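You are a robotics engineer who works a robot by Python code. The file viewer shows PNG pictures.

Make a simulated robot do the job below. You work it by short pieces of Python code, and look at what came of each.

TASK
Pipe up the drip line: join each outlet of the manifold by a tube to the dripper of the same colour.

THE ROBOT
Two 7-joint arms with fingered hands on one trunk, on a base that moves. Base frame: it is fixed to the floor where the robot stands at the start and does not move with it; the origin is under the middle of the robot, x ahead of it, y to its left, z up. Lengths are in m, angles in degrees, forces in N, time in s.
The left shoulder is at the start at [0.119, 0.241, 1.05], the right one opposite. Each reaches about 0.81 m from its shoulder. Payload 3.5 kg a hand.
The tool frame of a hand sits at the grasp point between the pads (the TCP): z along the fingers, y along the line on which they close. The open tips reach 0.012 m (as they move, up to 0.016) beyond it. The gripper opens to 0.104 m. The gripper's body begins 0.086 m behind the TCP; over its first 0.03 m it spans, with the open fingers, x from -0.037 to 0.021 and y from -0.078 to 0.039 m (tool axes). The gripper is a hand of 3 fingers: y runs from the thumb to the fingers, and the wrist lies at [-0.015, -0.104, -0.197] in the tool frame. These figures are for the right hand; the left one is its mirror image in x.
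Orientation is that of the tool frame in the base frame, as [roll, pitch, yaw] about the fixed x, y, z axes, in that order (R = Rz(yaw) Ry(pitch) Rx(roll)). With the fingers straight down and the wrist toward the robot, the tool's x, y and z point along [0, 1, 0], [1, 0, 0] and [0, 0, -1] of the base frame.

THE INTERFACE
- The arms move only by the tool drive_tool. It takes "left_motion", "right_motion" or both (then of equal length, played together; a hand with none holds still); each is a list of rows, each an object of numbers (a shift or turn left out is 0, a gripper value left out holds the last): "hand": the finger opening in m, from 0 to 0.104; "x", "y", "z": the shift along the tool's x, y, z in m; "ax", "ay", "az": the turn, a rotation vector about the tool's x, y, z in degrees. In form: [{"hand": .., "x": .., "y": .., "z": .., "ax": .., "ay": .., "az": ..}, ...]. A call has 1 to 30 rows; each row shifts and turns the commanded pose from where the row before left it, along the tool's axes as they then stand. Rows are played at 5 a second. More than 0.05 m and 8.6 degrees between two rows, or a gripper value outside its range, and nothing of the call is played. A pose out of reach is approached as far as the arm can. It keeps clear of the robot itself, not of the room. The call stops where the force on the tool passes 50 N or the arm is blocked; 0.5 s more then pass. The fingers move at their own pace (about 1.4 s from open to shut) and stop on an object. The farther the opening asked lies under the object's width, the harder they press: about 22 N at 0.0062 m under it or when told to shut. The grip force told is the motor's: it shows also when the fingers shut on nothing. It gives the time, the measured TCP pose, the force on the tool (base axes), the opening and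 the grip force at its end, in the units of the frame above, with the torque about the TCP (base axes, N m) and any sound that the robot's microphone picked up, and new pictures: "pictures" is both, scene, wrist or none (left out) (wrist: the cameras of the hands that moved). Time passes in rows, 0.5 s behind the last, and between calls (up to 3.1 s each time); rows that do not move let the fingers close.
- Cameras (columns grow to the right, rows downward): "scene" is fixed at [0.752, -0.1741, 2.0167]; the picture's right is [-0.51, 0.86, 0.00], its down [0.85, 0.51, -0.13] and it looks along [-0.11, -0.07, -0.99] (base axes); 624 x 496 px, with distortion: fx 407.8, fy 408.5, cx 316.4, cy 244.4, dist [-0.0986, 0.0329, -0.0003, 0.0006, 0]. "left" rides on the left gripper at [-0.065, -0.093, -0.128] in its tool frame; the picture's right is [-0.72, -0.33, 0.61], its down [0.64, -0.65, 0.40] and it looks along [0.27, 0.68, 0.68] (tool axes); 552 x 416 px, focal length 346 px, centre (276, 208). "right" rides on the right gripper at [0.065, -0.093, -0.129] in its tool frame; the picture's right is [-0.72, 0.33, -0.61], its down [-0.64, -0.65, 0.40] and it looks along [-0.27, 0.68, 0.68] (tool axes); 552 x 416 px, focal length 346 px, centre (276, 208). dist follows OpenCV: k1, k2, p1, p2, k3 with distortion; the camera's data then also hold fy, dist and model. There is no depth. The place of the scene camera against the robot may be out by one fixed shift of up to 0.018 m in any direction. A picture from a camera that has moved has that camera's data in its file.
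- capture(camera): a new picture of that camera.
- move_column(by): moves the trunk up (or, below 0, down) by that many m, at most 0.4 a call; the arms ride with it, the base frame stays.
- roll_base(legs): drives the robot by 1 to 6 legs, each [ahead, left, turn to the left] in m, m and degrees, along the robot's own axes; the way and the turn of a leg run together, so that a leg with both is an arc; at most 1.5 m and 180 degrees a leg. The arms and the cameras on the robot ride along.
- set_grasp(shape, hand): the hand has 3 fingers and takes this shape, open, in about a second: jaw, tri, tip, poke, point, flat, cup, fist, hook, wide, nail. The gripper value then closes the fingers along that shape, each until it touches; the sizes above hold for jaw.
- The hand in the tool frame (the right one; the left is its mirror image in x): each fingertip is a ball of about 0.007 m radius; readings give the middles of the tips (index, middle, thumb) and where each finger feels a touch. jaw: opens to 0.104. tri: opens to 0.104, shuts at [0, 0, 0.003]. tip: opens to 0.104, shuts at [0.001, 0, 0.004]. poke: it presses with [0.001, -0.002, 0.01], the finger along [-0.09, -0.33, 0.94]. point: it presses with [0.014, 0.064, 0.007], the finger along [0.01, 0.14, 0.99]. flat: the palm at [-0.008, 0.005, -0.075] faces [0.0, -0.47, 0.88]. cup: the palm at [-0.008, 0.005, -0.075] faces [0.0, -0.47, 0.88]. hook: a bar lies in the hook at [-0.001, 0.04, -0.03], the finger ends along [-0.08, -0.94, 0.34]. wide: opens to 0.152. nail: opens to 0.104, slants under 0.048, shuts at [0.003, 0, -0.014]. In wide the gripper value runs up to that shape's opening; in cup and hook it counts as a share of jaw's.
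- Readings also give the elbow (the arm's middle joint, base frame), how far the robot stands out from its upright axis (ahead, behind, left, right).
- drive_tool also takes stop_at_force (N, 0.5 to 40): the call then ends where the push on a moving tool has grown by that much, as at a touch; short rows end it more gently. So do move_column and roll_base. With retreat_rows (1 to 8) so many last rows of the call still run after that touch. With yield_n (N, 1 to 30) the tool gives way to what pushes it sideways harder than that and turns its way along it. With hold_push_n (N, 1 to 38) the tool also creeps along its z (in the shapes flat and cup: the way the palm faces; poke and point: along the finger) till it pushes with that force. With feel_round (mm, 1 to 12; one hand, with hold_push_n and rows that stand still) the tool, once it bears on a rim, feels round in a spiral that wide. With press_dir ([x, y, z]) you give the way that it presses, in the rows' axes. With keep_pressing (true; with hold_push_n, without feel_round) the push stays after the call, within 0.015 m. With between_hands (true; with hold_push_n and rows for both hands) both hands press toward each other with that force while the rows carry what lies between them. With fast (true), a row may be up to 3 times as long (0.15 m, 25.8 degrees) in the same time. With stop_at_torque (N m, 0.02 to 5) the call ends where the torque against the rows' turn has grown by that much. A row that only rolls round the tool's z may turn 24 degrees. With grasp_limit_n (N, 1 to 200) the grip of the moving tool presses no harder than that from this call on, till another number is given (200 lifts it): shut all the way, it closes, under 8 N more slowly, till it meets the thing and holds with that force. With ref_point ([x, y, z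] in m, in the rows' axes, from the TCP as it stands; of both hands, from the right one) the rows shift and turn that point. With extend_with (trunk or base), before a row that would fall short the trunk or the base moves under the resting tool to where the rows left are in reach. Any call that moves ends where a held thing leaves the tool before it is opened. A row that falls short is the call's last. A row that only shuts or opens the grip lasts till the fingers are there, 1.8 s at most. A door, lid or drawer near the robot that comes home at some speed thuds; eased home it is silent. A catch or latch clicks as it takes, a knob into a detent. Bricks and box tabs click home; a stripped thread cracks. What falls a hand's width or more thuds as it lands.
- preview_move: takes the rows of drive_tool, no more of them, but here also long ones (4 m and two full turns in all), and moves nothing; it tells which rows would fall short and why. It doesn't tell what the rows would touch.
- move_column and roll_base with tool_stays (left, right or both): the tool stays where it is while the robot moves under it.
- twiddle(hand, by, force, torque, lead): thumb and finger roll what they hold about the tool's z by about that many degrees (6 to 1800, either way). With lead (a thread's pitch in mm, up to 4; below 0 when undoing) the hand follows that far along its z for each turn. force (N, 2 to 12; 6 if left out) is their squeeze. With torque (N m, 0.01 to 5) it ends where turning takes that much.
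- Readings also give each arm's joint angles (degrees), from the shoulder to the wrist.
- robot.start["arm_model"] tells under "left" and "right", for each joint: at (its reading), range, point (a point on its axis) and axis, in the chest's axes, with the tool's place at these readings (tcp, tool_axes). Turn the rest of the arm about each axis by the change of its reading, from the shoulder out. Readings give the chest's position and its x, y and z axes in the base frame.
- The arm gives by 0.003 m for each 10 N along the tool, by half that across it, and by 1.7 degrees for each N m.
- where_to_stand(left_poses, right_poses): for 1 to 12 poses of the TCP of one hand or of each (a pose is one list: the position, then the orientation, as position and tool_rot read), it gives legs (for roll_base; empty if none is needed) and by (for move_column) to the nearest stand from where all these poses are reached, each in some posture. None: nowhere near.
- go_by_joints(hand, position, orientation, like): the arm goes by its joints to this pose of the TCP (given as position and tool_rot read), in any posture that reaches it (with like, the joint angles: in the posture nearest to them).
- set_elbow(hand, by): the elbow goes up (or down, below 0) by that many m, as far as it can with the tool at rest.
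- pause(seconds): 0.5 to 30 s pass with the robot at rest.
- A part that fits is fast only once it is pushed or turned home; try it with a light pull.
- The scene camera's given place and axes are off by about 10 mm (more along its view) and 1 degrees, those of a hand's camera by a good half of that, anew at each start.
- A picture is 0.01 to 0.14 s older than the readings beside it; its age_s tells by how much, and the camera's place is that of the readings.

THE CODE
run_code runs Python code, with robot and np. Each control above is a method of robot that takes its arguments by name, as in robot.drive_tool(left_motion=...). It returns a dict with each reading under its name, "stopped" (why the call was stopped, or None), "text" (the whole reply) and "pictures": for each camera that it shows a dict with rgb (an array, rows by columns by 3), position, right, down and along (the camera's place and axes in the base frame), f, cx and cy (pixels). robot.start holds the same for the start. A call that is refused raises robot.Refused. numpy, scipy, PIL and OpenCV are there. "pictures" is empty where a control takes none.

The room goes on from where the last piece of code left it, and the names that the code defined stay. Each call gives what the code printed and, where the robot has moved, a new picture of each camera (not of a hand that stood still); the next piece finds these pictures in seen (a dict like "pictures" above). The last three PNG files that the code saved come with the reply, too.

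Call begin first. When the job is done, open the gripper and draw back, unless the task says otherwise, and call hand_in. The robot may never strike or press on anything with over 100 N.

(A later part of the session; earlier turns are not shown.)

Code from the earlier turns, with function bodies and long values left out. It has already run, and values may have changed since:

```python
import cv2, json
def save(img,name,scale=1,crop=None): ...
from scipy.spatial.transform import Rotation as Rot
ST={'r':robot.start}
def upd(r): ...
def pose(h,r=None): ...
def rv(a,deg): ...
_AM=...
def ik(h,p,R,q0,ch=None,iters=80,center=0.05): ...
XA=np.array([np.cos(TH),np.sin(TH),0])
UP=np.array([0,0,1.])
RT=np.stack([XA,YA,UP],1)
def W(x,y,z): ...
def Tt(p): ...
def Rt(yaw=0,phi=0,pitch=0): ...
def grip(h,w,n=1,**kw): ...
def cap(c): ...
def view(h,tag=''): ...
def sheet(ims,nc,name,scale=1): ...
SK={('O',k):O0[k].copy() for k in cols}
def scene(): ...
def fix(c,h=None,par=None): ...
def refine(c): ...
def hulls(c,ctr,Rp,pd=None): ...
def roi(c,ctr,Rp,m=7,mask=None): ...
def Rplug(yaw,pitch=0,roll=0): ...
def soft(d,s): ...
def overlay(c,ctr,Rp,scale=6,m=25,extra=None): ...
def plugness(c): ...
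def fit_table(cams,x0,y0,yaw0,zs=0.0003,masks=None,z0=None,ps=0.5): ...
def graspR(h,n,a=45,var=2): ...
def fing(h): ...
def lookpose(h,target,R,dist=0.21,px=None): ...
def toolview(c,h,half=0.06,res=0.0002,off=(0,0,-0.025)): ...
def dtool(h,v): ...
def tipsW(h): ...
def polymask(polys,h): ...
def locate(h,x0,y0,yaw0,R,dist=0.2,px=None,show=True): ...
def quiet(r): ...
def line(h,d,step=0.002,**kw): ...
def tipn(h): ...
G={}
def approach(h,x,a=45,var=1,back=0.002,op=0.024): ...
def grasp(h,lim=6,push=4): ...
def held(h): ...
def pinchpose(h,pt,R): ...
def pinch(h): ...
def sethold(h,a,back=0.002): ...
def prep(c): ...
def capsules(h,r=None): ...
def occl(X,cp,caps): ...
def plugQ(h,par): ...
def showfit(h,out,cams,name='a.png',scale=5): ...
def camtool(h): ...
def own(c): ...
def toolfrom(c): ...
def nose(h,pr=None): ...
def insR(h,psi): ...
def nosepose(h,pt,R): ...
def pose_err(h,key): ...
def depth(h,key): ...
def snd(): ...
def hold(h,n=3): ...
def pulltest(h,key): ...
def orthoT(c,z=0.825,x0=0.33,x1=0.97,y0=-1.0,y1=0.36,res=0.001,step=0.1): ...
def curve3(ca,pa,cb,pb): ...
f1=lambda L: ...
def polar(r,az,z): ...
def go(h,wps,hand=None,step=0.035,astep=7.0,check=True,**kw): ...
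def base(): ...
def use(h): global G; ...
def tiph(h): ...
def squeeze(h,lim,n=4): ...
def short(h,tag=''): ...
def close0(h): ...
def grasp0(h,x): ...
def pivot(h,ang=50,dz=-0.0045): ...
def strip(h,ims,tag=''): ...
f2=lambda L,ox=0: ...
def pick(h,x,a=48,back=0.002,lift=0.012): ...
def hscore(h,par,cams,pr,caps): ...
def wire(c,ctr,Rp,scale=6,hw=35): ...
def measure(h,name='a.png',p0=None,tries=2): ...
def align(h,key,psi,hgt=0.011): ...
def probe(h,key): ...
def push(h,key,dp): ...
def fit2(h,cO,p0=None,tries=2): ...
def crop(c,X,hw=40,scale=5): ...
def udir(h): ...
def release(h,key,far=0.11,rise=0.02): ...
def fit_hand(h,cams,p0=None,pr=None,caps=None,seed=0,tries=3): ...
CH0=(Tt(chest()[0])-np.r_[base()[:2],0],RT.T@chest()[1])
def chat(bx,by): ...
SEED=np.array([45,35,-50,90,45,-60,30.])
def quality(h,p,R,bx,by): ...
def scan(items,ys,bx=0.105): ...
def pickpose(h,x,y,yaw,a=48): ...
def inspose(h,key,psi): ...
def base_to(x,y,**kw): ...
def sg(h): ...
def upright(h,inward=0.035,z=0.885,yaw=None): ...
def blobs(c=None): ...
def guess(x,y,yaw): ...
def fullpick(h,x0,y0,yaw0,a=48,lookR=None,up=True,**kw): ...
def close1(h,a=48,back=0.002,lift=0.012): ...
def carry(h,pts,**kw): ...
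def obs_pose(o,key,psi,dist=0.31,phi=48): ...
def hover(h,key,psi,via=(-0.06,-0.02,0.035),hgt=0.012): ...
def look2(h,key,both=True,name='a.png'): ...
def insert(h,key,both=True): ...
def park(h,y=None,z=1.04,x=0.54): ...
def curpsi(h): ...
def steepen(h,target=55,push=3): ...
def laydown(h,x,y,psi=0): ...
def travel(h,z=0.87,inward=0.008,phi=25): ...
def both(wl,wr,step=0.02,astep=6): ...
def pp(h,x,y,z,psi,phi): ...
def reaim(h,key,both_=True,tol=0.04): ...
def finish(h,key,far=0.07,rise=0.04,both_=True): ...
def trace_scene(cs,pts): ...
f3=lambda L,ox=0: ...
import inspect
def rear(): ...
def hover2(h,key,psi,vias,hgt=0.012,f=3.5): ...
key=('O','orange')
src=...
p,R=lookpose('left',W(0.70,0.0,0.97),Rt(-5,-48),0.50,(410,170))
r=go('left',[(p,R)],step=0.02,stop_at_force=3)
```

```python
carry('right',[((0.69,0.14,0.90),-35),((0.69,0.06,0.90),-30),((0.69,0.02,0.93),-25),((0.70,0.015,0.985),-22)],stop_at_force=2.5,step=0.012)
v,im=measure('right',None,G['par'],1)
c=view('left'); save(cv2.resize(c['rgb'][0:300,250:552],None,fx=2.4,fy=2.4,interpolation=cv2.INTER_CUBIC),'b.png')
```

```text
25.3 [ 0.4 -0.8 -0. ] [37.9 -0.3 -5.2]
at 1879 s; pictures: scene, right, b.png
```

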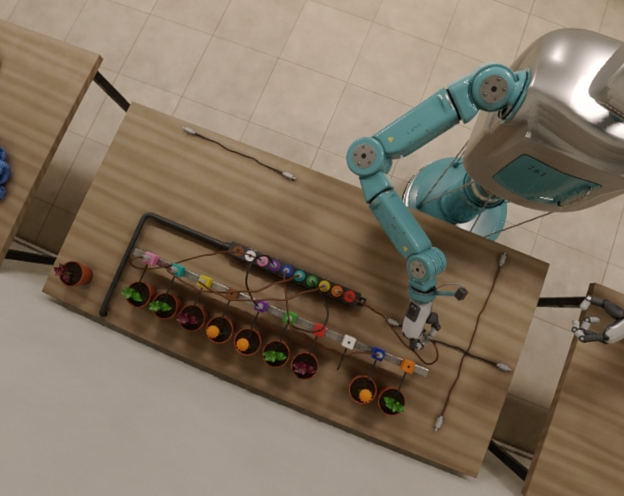

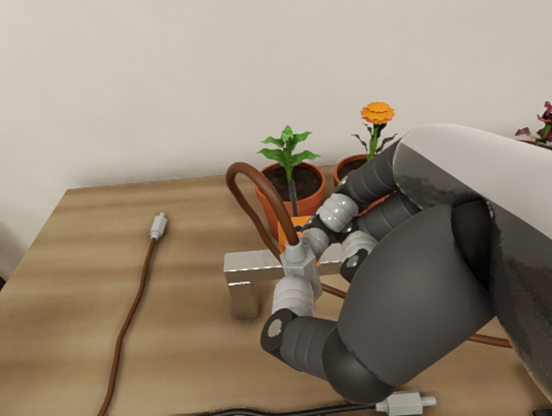

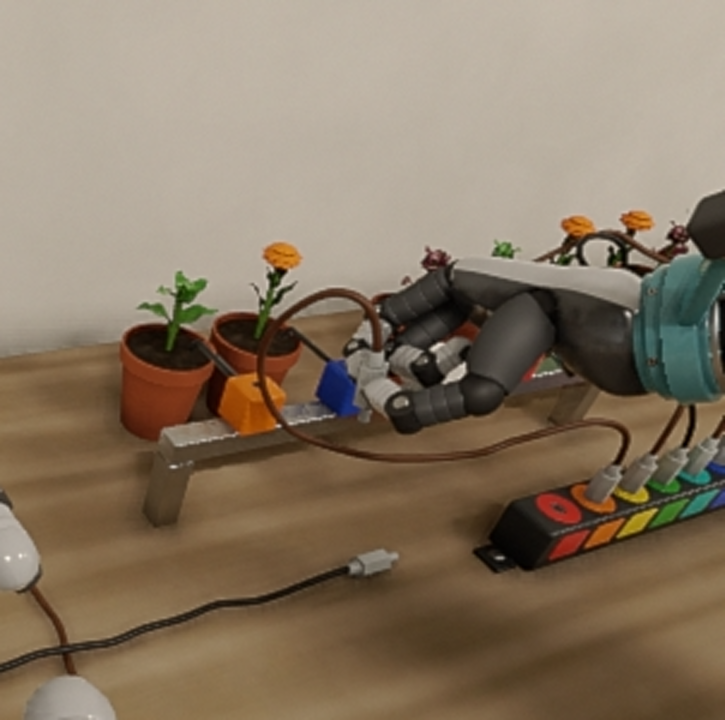

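```python
key=('D','orange')
p,R=obs_pose('left',key,0,0.33); print(Tt(p))
p,R=lookpose('left',SK[key]+0.012*UP,Rt(2,-48),0.36,(410,190)); print(Tt(p))
r=go('left',[(p,R)],step=0.02,stop_at_force=3)
hover2('right',key,-20,[(-0.045,0.005,0.032)])
look2('right',key,True)
```

```text
[0.715  0.1688 0.9971]
[0.675  0.1877 0.9928]
33.3 [ 1.2 -0.7  0.6] [34.6  0.2  3.9]
[-0.1  0.1  0.3] [-0.   -0.03  0.  ]
63.9 [ 2.4 -0.2 -0.1] [34.7 -1.2 -4.6]
nose [-0.2  1.8 12.5] axis [-0.02   0.009 -1.   ] holes [None, 1]
at 1893 s; pictures: scene, right, left, a.png
```

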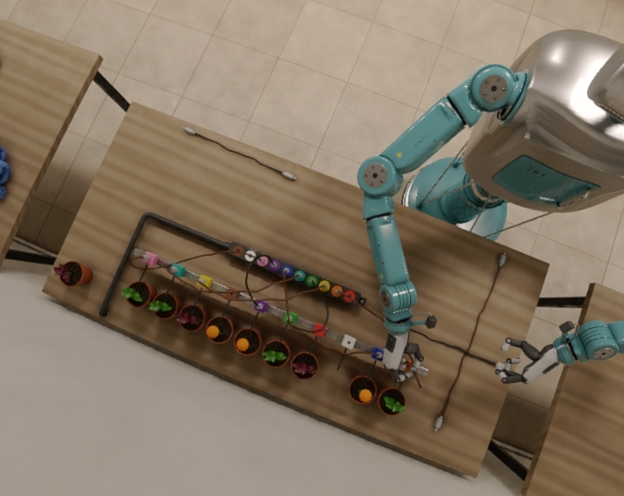

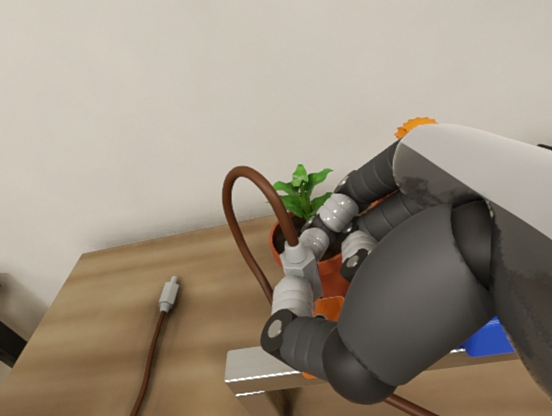

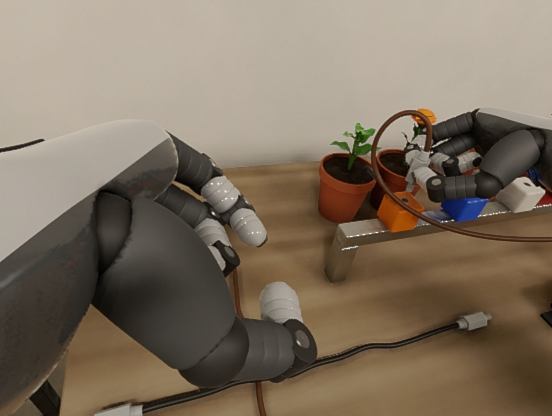

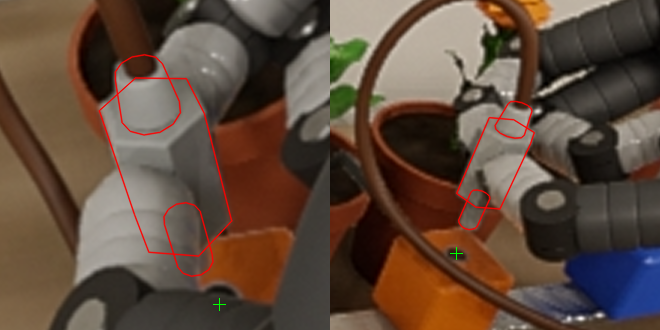

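```python
def enter(h,key,both=True):
    use(h); e=G['e']; d=-e.copy(); d[2]=-(e[2]-0.004)
    line(h,d,0.002,stop_at_force=4)
    for i in range(3):
        e=look2(h,key,both,None); d=-e.copy(); d[2]=0
        if np.linalg.norm(d)<0.0007: break
        line(h,d,0.002)
        if np.linalg.norm(d)<0.0013: break
    r=line(h,-(e[2]+0.012)*UP,0.001,stop_at_force=4); dp=depth(h,key); print('probe',r['stopped'] is not None,dp,snd(),Tt(r[h+'_wrist_torque']).round(2))
    if -4.0<=dp[2]<-1.5:
        r=line(h,-0.007*UP,0.0007,stop_at_force=5); dp=depth(h,key); print('probe2',dp,snd(),Tt(r[h+'_wrist_torque']).round(2))
    return dp
def tiltup(h,to=50.5):
    p,R=pose(h); t=np.degrees(np.arccos(-R[2,2]))
    if t<to+1: return
    pc=pinch(h); R2=R@rv([0,1,0],-sg(h)*(t-to)); r=go(h,[pinchpose(h,pc+0.0005*UP,R2)],step=0.002,astep=1.5,stop_at_force=8)
    r1=hold(h,3); print('tilt',round(t,1),'->',round(np.degrees(np.arccos(-pose(h)[1][2,2])),1),Tt(r1[h+'_wrist_force']).round(1),Tt(r1[h+'_wrist_torque']).round(2))
dp=enter('right',key)
if dp[2]<-3.5:
    tiltup('right'); ok=push('right',key,depth('right',key)[2]); print(ok,Tt(ST['r']['right_wrist_torque']))
c=view('left'); save(crop(fix(c),SK[key]+W(0,-0.02,0.02),55,5),'a.png')
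```

```text
63.7 [2.3 0.  0.2] [34.6 -1.9 -6. ]
nose [ 0.1 -1.4  3.1] axis [-0.031  0.012 -0.999] holes [None, None]
63.9 [2.3 0.1 0.2] [34.5 -2.1 -6.1]
nose [-0.1 -1.4  3. ] axis [-0.035  0.011 -0.999] holes [None, None]
63.1 [2.2 0.  0.1] [34.8 -2.  -5.8]
nose [-1.3  1.4  3.3] axis [-0.032  0.016 -0.999] holes [None, None]
probe True [-0.5 -0.4 -5.3] [] [ 0.    0.02 -0.01]
tilt 55.5 -> 50.5 [ 0.8  2.  -0.4] [ 0.06 -0.02  0.  ]
push True [ 0.8 -1.4 -6.8] [-1.1  1.7  2.4] []
 r gap 23.4 touch [[1.5, 5.3, -11.7], None, [3.4, -8.6, -12.9]] g 22.4 Fz 2.4 h [125.5, 127.2]
False [-0.0242 -0.0267 -0.01  ]
at 1905 s; pictures: scene, right, a.png
```

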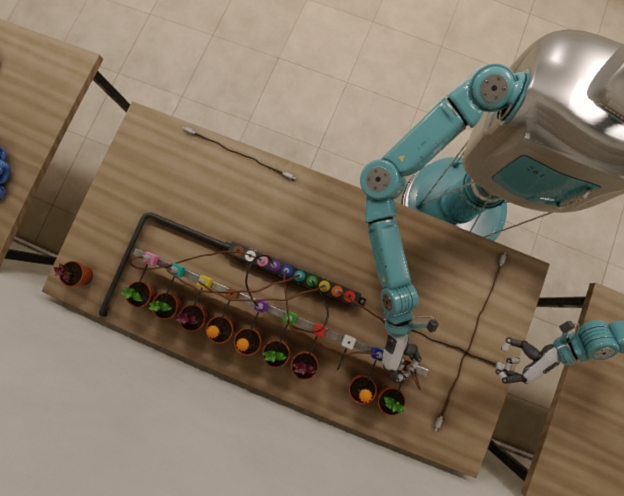

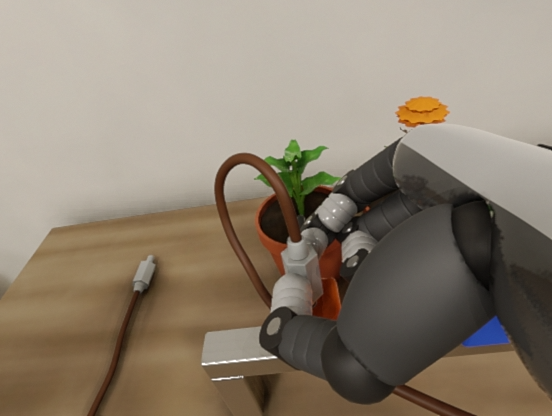

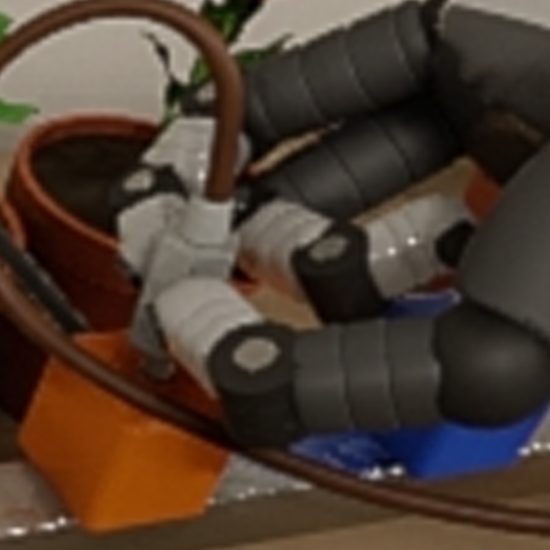

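```python
look2('right',key,True,'b.png')
def straighten(h):
    N,n=nose(h); R=pose(h)[1]; yv=R[:,1].copy(); yv[2]=0; yv/=np.linalg.norm(yv)
    if abs(n@yv)<0.03: return
    n2=n-(n@yv)*yv*0.9; n2/=np.linalg.norm(n2); R2=Rot.from_rotvec(np.cross(n,n2)).as_matrix()@R
    piv=N-0.004*n; p=pose(h)[0]; p2=piv+R2@R.T@(p-piv)
    r=go(h,[(p2,R2)],step=0.001,astep=1.5,stop_at_force=8); r1=hold(h,3); print('straight',Tt(r1[h+'_wrist_force']).round(1))
straighten('right')
def push2(h,key,f=18):
    dp=depth(h,key)[2]; r=line(h,-(0.012+dp/1000+0.011)*UP,0.0007,stop_at_force=f); dp=depth(h,key); print('push',r['stopped'] is not None,dp,Tt(r[h+'_wrist_force']).round(1),Tt(r[h+'_wrist_torque']).round(2),snd()); short(h)
    return 'snap' in str(snd())
ok=push2('right',key)
c=view('left'); save(crop(fix(c),SK[key]+W(0,-0.02,0.02),55,5),'a.png')
```

```text
53.0 [ 0.5 -0.3  1.1] [35.7 -2.9 -7.8]
nose [ 0.6 -1.7 -5.8] axis [-0.066 -0.042 -0.997] holes [None, None]
straight [1.5 1.1 2.9]
push False [ -1.1  -1.1 -11.3] [-0.1  1.  14.4] [-0.07  0.03  0.  ] [('heard', 'snap')]
 r gap 21.6 touch [[2.2, 5.3, -10.9], None, [2.6, -8.2, -13.3]] g 21.7 Fz 14.4 h [119.4, 120.4]
at 1912 s; pictures: scene, right, b.png, a.png
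```

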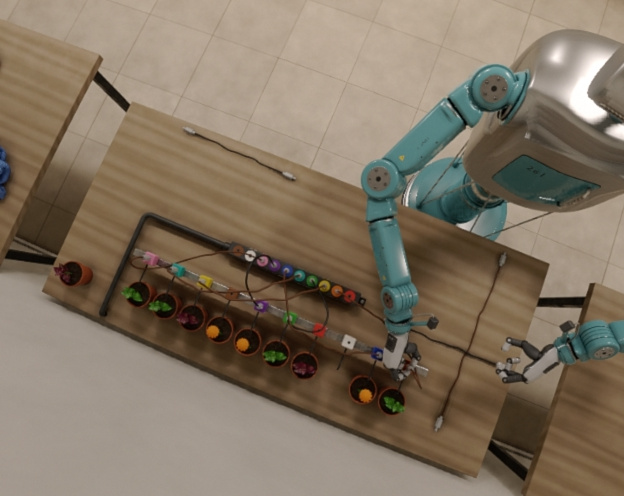

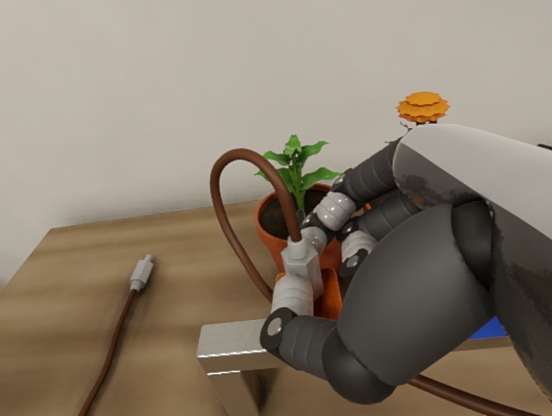

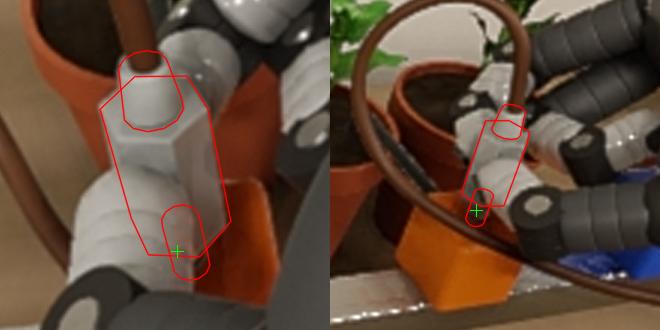

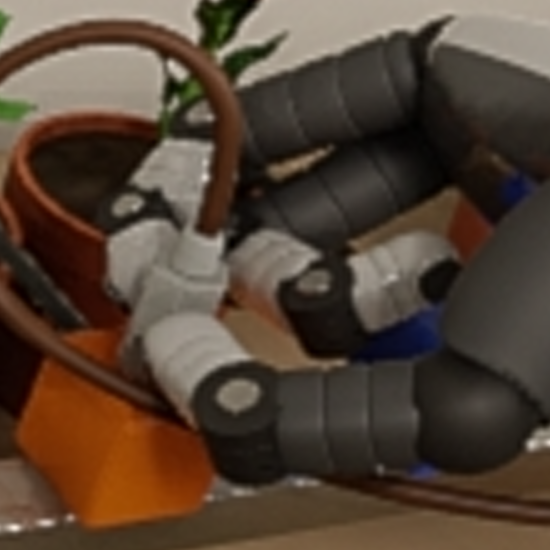

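```python
print(pulltest('right',key)); 
print(release('right',key,0.03,0.035))
p,R=pose('right')
r=go('right',[(p+0.04*UP-0.02*XA,None),(p+0.07*UP-0.12*XA,None)],step=0.008,stop_at_force=2.5); print(r['stopped'])
c=view('left'); save(crop(fix(c),SK[key]+W(0,-0.04,0.02),70,5),'a.png')
```

```text
pull: F 5.3 -> -3.0 depth -10.9 -> -10.9 []
True
off target 0.0040 m 0.0 deg
True
None
at 1930 s; pictures: scene, right, a.png
```

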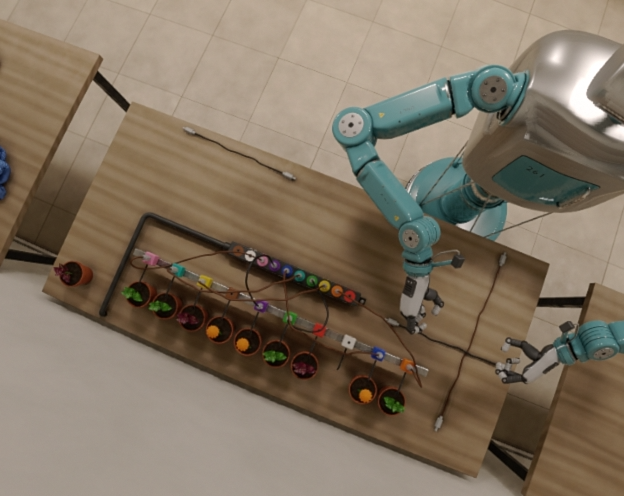

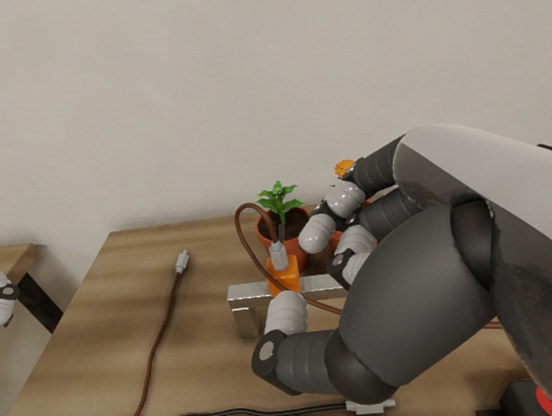

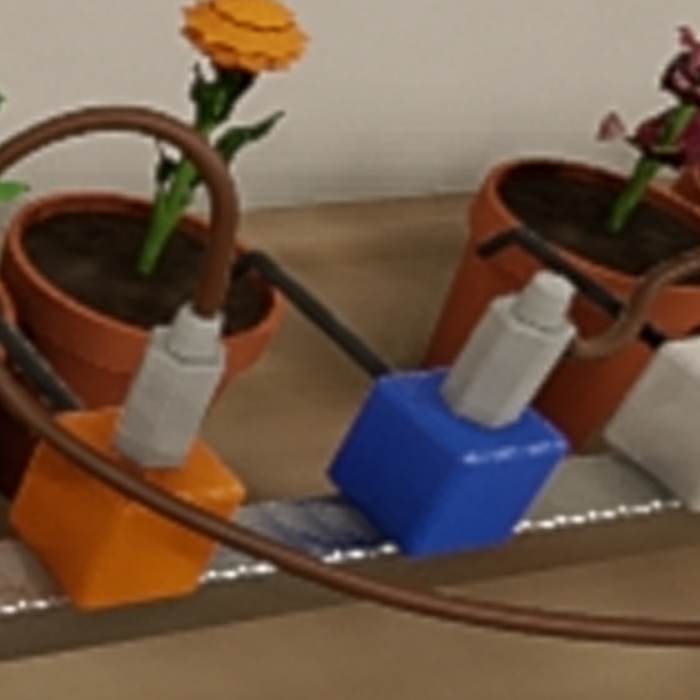

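```python
def quality2(h,p,R,bx,by,hd):
    Rz=rv(UP,hd); ch=(W(bx,by,0)+Rz@W(*CH0[0]),Rz@RT@rv([0,1,0],6.9))
    q,e,ea=ik(h,p,R,SEED,ch,iters=45); m=_AM[h]['rng']; mg=np.minimum(q-m[:,0],m[:,1]-q); mg[3]=min(q[3]-25,144-q[3]+10)
    return int(mg.min() if e<0.002 and ea<1 else -e*1000-ea)
it=pickpose('right',0.399,0.19,-180)
for hd in (0,-20,-40):
  for bx in (0.1,0.0,-0.1):
    print(hd,bx,[quality2(*it,bx,by,hd) for by in (0.3,0.4,0.5,0.6,0.7,0.8)])
it=pickpose('left',0.908,0.172,0)
print('far, left hand',[quality2(*it,0.1,by,0) for by in (-0.1,0,0.1,0.2,0.3,0.4)])
save(cap('scene')['rgb'],'a.png')
```

```text
0 0.1 [8, 10, 8, 5, 5, 9]
0 0.0 [-27, 2, 4, 5, 5, -13]
0 -0.1 [-36, -26, -16, -30, -46, -73]
-20 0.1 [-45, 2, 4, 4, 3, 7]
-20 0.0 [-130, -57, -20, -15, -31, -60]
-20 -0.1 [-197, -132, -84, -95, -104, -130]
-40 0.1 [-258, -104, -71, -7, -25, -46]
-40 0.0 [-297, -228, -177, -140, -87, -124]
-40 -0.1 [-395, -345, -283, -196, -180, -188]
far, left hand [-125, -100, -147, -165, -142, -204]
at 1930 s; pictures: a.png
```

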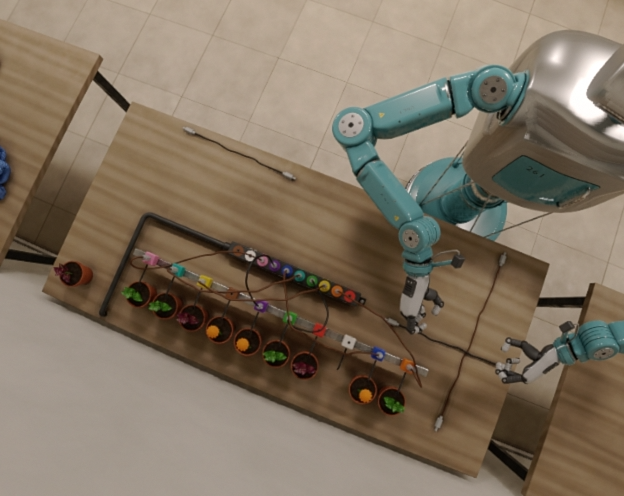

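```python
r=go('right',[(W(0.55,-0.12,1.08),Rt(0,15))],step=0.02,stop_at_force=3)
r=go('left',[(W(0.58,0.30,1.04),Rt(-20,-15))],step=0.025,stop_at_force=3)
R=Rt(-90,0); pk=W(0.399,0.19,0.828)-R@tipn('left')
for bx in (0.05,0.0,-0.05,-0.1):
    print(bx,[quality2('left',pk,R,bx,by,0) for by in (0.0,0.1,0.2,0.3,0.4)])
```

```text
0.05 [41, 41, 47, 32, 13]
0.0 [52, 52, 46, 29, 9]
-0.05 [50, 53, 41, 25, 2]
-0.1 [45, 48, 35, 17, -79]
at 1943 s; pictures: scene, right, left
```

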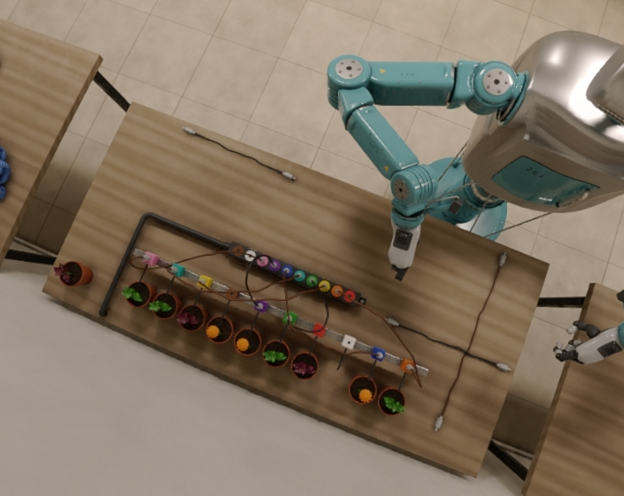

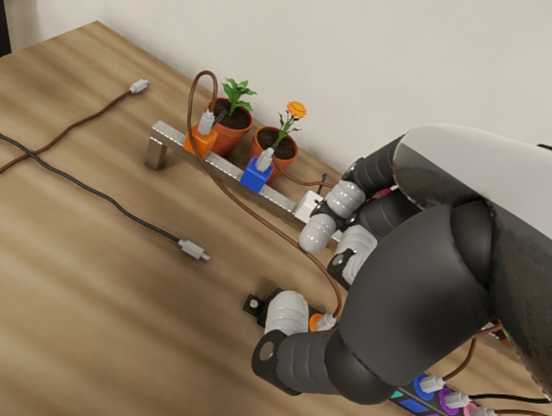

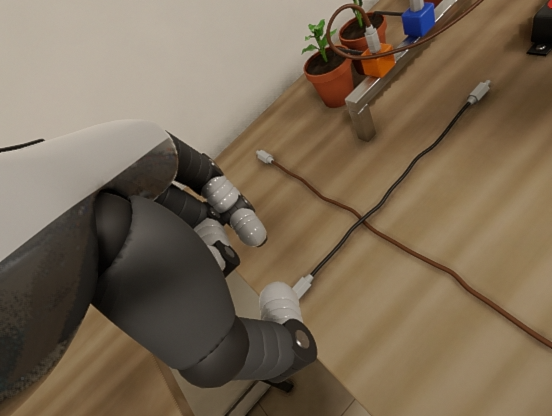

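```python
base_to(0.0,0.05)
use('left')
x,c=locate('left',0.399,0.19,180,Rt(-90,0))
print(x)
```

```text
base [0.0072 0.0511 0.05  ]
plug [  0.4034   0.1865   0.8269 178.3623  -0.0216   3.6033] err 0.0031
[  0.4034   0.1865   0.8269 178.3623  -0.0216   3.6033]
at 1949 s; pictures: scene, right, left, a.png
```

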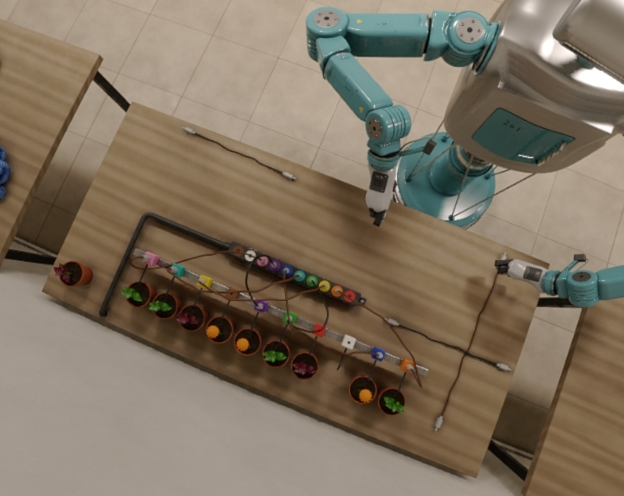

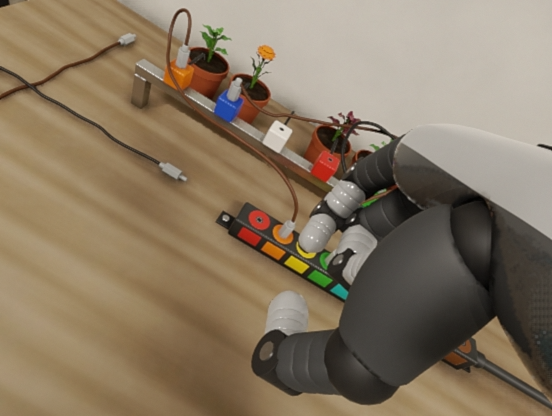

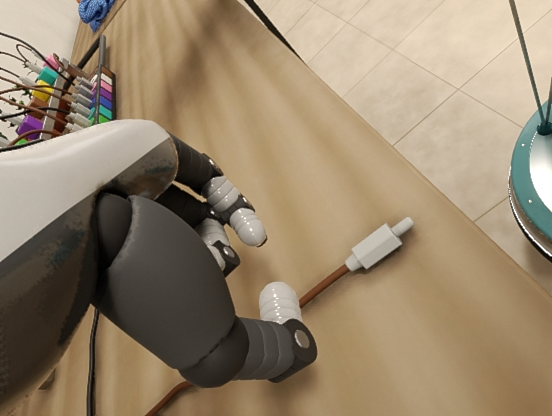

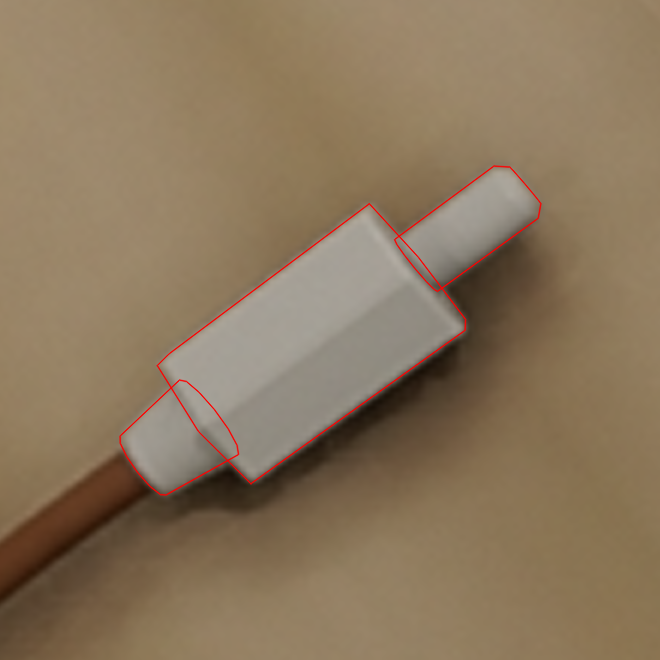

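```python
h='left'; R=Rt(x[3]-270,0); g=W(*x[:3])-R@tipn(h)
r=go(h,[(g+0.05*UP,R)],hand=0.024); r=go(h,[(g+0.018*UP,R)],step=0.012,stop_at_force=5)
c=refine(fix(view(h))); ims=[overlay(c,W(*x[:3]),Rplug(*x[3:]),3)]
r=line(h,-0.024*UP,0.002,stop_at_force=3); short(h,'down')
upd(robot.drive_tool(left_motion=[{'hand':0.0}]+[{}]*5,grasp_limit_n=5,hold_push_n=3)); squeeze(h,9,4); short(h,'shut')
r=line(h,0.012*UP,0.003)
for lim in (12,16,22): r=squeeze(h,lim,4)
short(h,'firm'); ims.append(cv2.resize(view(h)['rgb'][150:330,190:370],(330,330))); sheet(ims,2,'a.png')
```

```text
down l gap 39.0 touch [[-5.7, 16.2, -7.8], None, None] g 0.1 Fz 1.3 h [7.9, 8.9]
shut l gap 23.3 touch [[-3.6, 8.7, -12.3], None, [-1.9, -7.6, -14.2]] g 8.4 Fz 5.1 h [7.6, 8.6]
firm l gap 22.6 touch [[-2.7, 5.9, -14.4], None, [-2.8, -8.0, -15.6]] g 22.3 Fz -0.3 h [17.6, 19.8]
at 1962 s; pictures: scene, left, a.png
```

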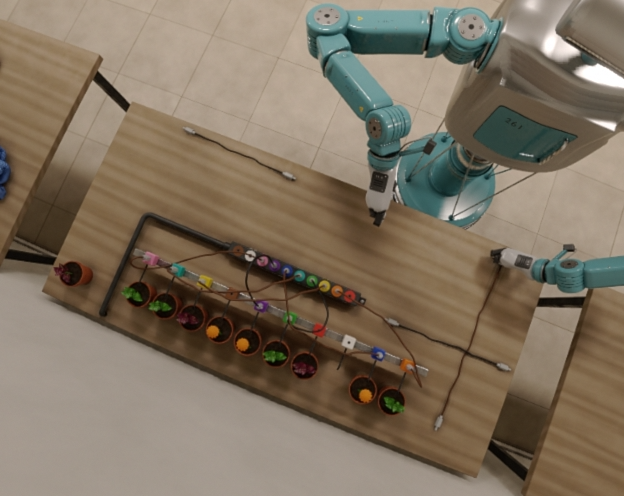

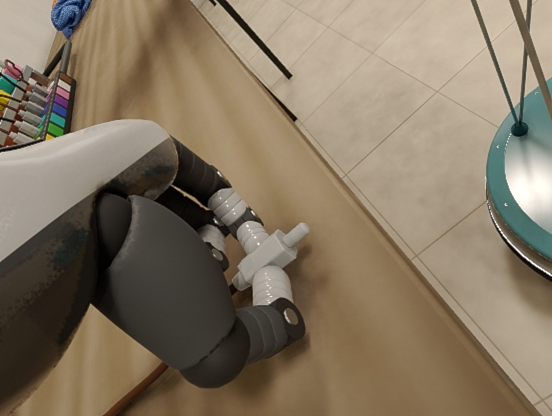

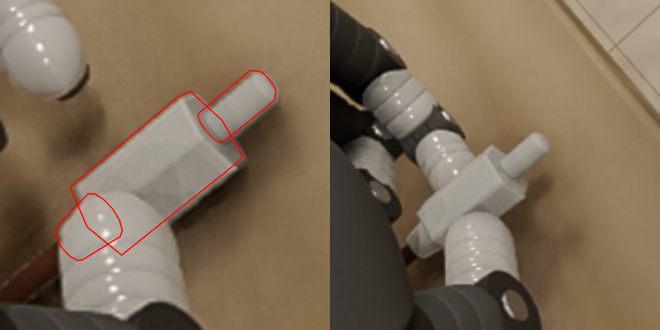

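```python
def pv0(h,x,y,z,psi): return pinchpose(h,W(x,y,z),Rt(psi,0))
r=go('left',[pv0('left',0.40,0.186,0.88,-91)],step=0.01,stop_at_force=4)
r=base_to(-0.06,0.0,stop_at_force=4); print(r['stopped'],Tt(pinch('left')))
r=go('left',[pv0('left',0.34,0.08,0.92,-75)],step=0.012,stop_at_force=4); print(r['stopped'])
r=base_to(-0.06,-0.18,stop_at_force=4); print(r['stopped'],Tt(pinch('left')))
r=go('left',[pv0('left',0.35,-0.14,0.92,-50)],step=0.012,stop_at_force=4); print(r['stopped'])
save(orthoT(scene()),'a.png')
```

```text
base [-0.0589  0.0019 -0.15  ]
None [0.3357 0.1366 0.8791]
None
base [-0.0592 -0.1779 -0.15  ]
None [ 0.3387 -0.0993  0.9216]
None
at 1976 s; pictures: scene, right, left, a.png
```

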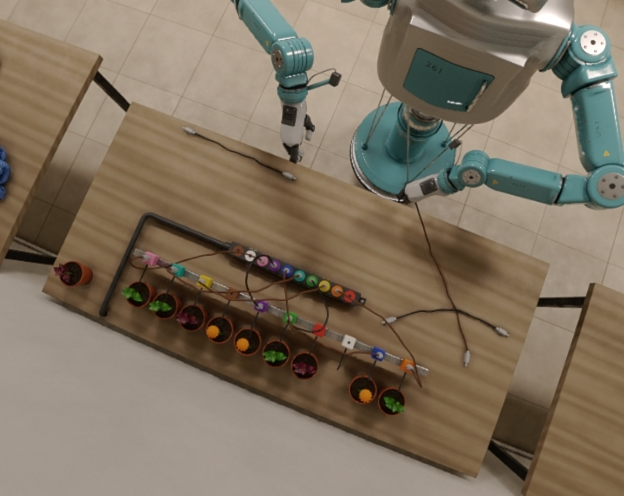

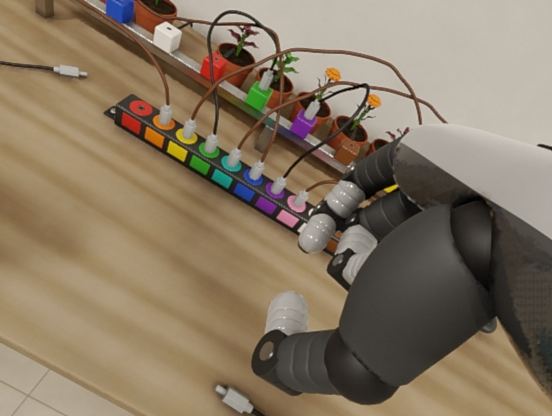

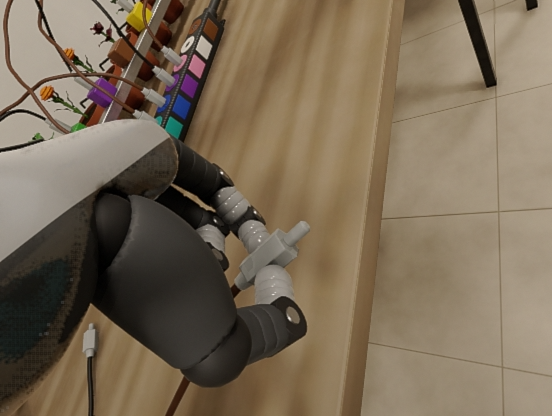

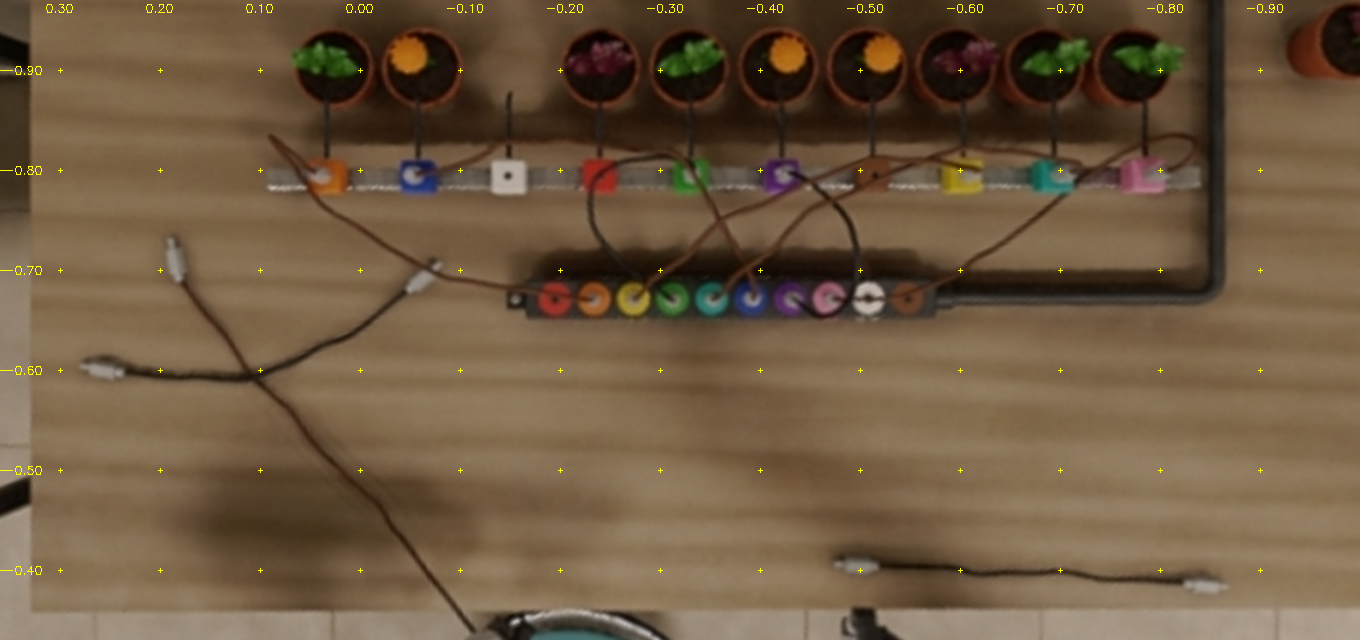

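```python
r=go('left',[pv0('left',0.38,-0.18,0.86,-45)],step=0.012,stop_at_force=4); print(r['stopped'])
r=base_to(-0.02,-0.33,stop_at_force=4); print(r['stopped'],Tt(pinch('left')))
r=go('left',[pv0('left',0.43,-0.36,0.86,-25)],step=0.012,stop_at_force=4); print(r['stopped'])
save(orthoT(scene()),'a.png')
```

```text
None
base [-0.0215 -0.3259  0.15  ]
None [ 0.4219 -0.3282  0.8598]
None
at 1985 s; pictures: scene, right, left, a.png
```

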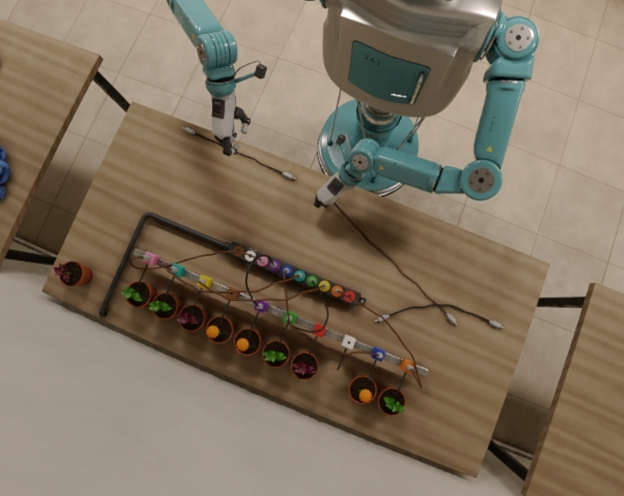

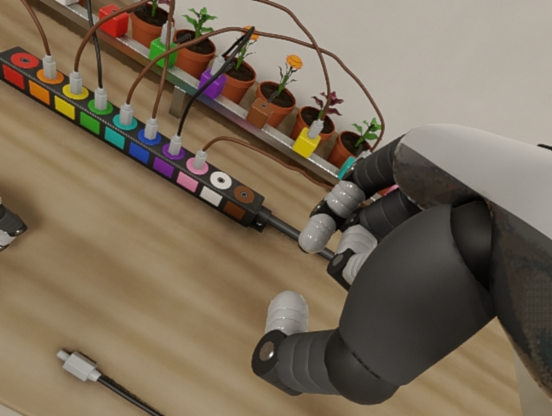

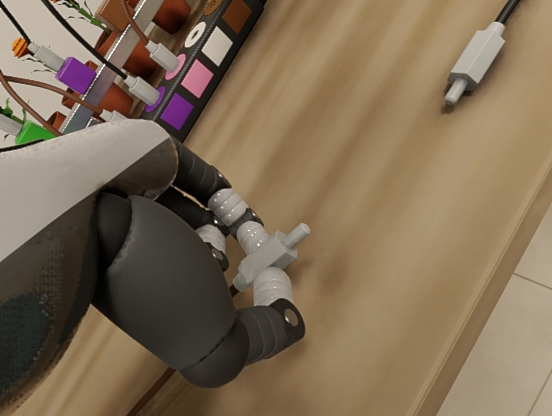

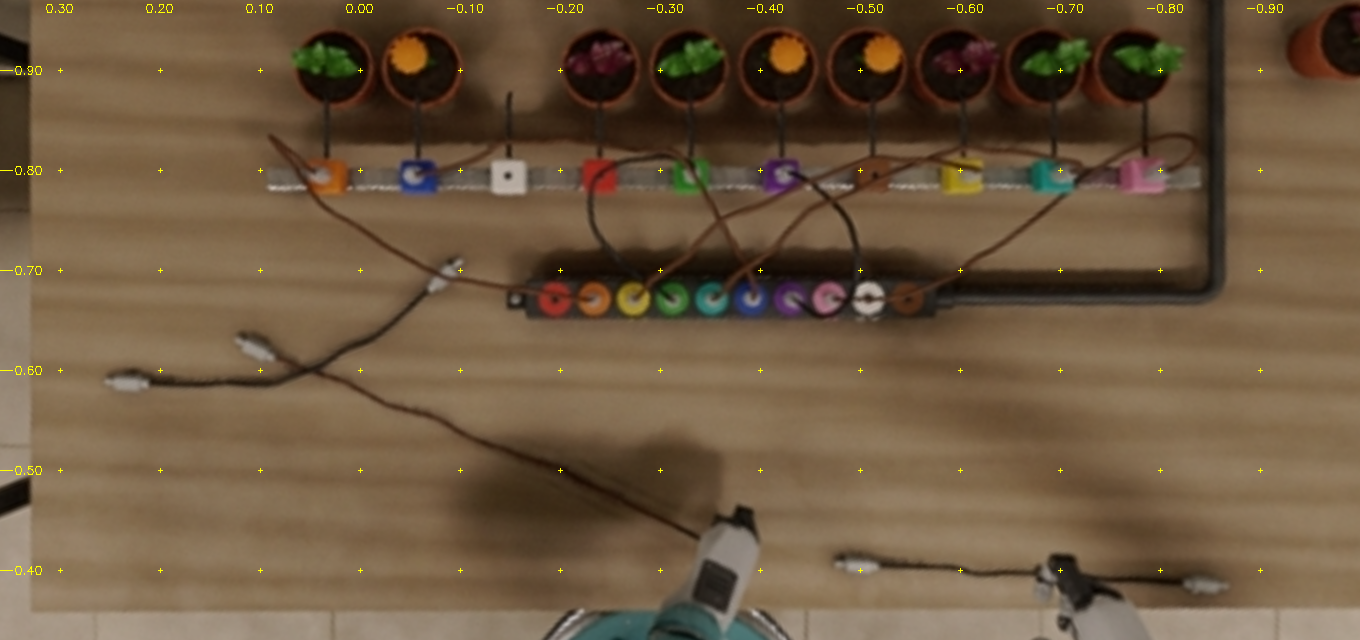

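```python
r=base_to(0.0,-0.43,stop_at_force=4); print(r['stopped'],Tt(pinch('left')))
save(orthoT(scene(),y0=-0.6),'a.png')
```

```text
base [-0.0003 -0.43    0.05  ]
None [ 0.4494 -0.4647  0.8599]
at 1988 s; pictures: scene, right, left, a.png
```

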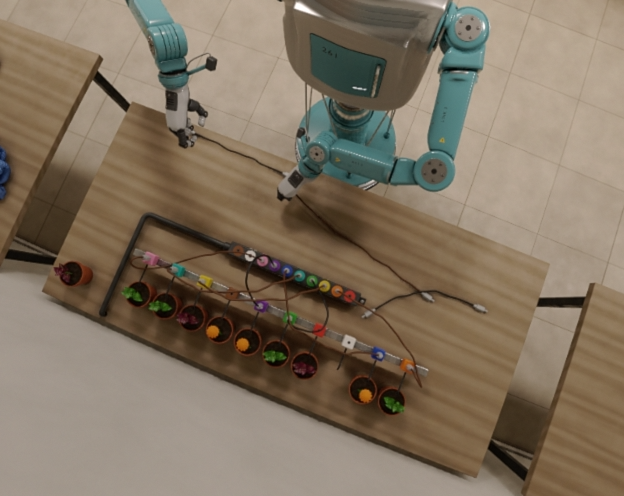

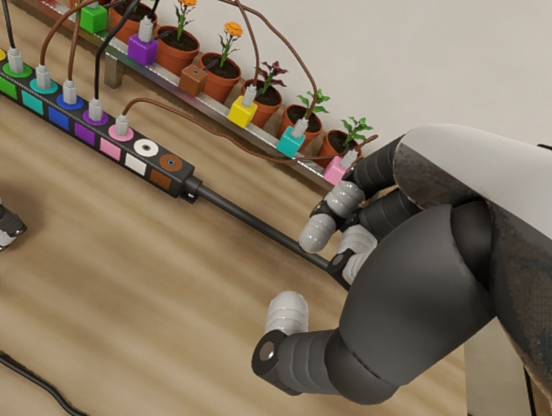

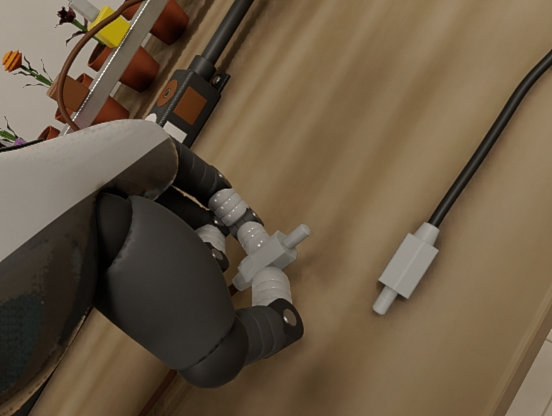

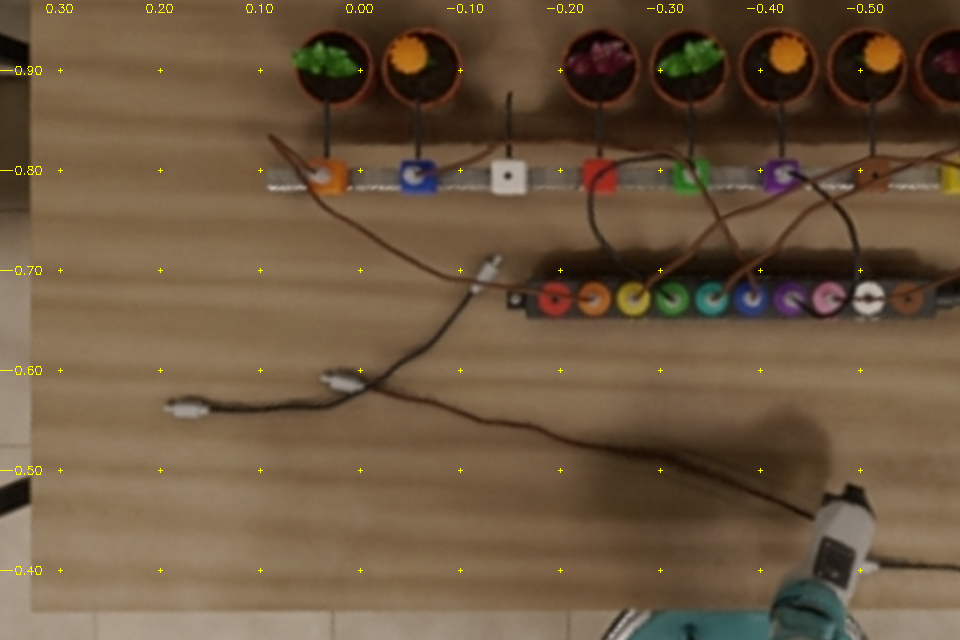

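```python
r=go('left',[pv0('left',0.505,-0.475,0.85,-10)],step=0.01,stop_at_force=4); print(r['stopped'])
r=line('left',-0.03*UP,0.002,stop_at_force=2); short('left','laid')
grip('left',0.026,4); line('left',0.06*UP,0.012,stop_at_force=3); grip('left',0.022,1)
r=go('left',[(W(0.48,-0.25,1.02),Rt(0,-15))],step=0.025)
save(orthoT(scene()),'a.png')
```

```text
None
laid l gap 21.1 touch [[-5.5, 6.3, -14.3], None, [-2.6, -8.1, -15.5]] g 22.5 Fz 0.5 h [7.9, 8.6]
at 2002 s; pictures: scene, left, a.png
```

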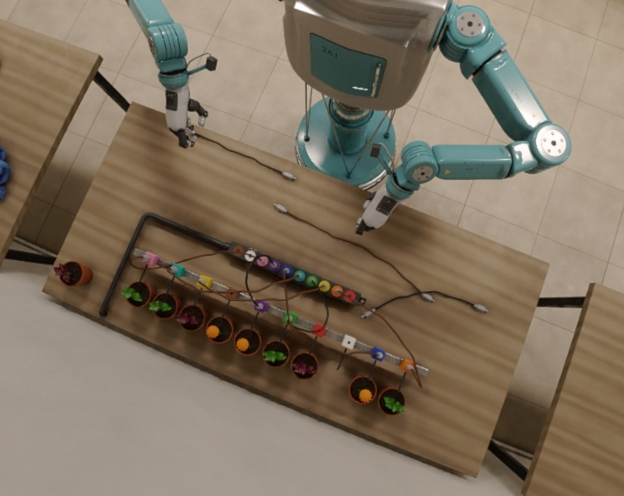

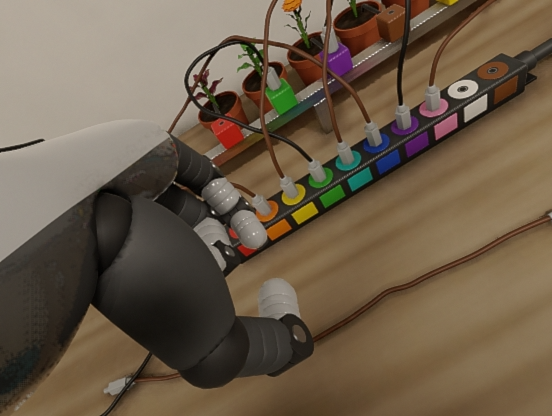

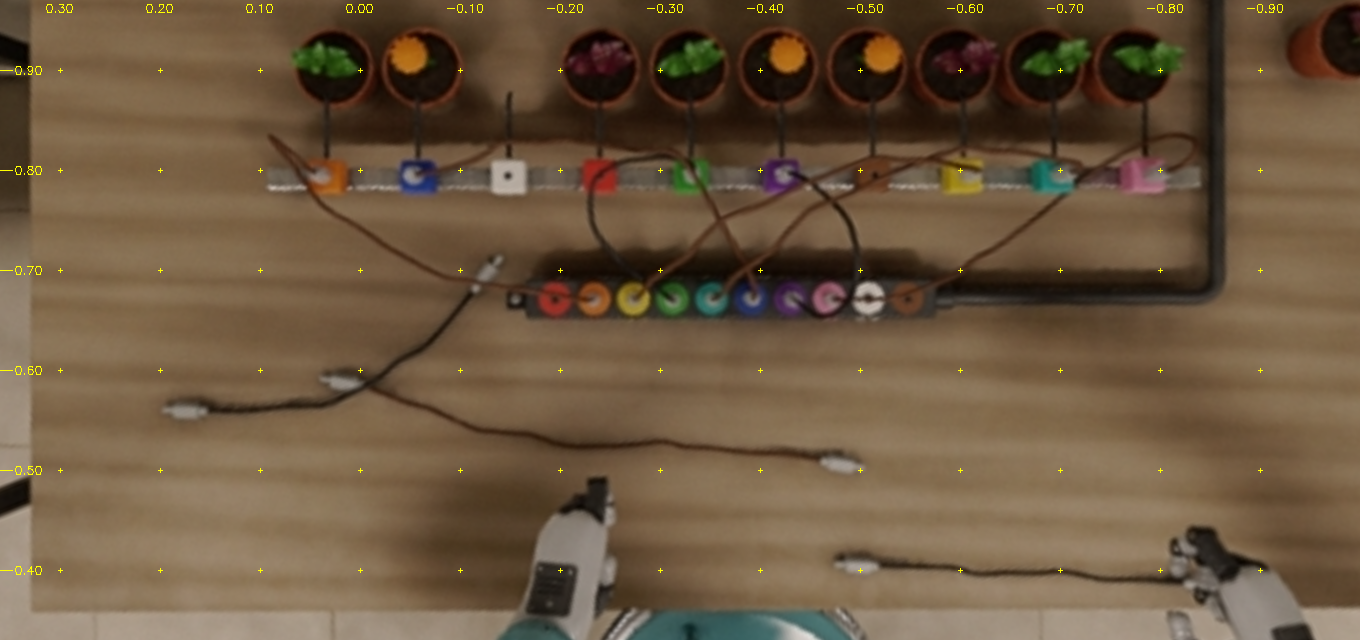

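```python
base_to(0.06,0.0)
ok=fullpick('left',*guess(0.56,0.173,90),up=False,a=50)
if ok:
    r=go('left',[pp('left',0.56,0.165,0.92,0,-50),pp('left',0.60,0.17,0.97,-5,-55),pp('left',0.66,0.19,0.95,0,-52)],step=0.012,stop_at_force=4); print(r['stopped'])
    save(orthoT(scene(),y0=-0.6),'a.png')
```

```text
base [ 0.0626  0.004  -0.35  ]
guess 0.559 0.172 87
plug [ 0.5606  0.1712  0.827  87.389  -0.2035 -1.3144] err 0.0035
elbow z 1.0878
down l gap 38.9 touch [None, None, [-7.8, -14.8, -8.2]] g 0.1 Fz 0.4 h [9.0, 9.2]
shut l gap 26.0 touch [[-2.4, 7.7, -9.3], None, [-1.7, -9.5, -10.6]] g 9.2 Fz 5.0 h [7.6, 9.4]
firm l gap 26.3 touch [[0.1, 6.3, -10.2], None, [-3.1, -8.7, -8.4]] g 9.9 Fz -0.4 h [17.8, 18.8]
21.9 [ 1.3 -0.8 -2.3] [47.9 -0.2 19.2]
left picked True
None
at 2030 s; pictures: scene, right, left, l.png, a.png
```

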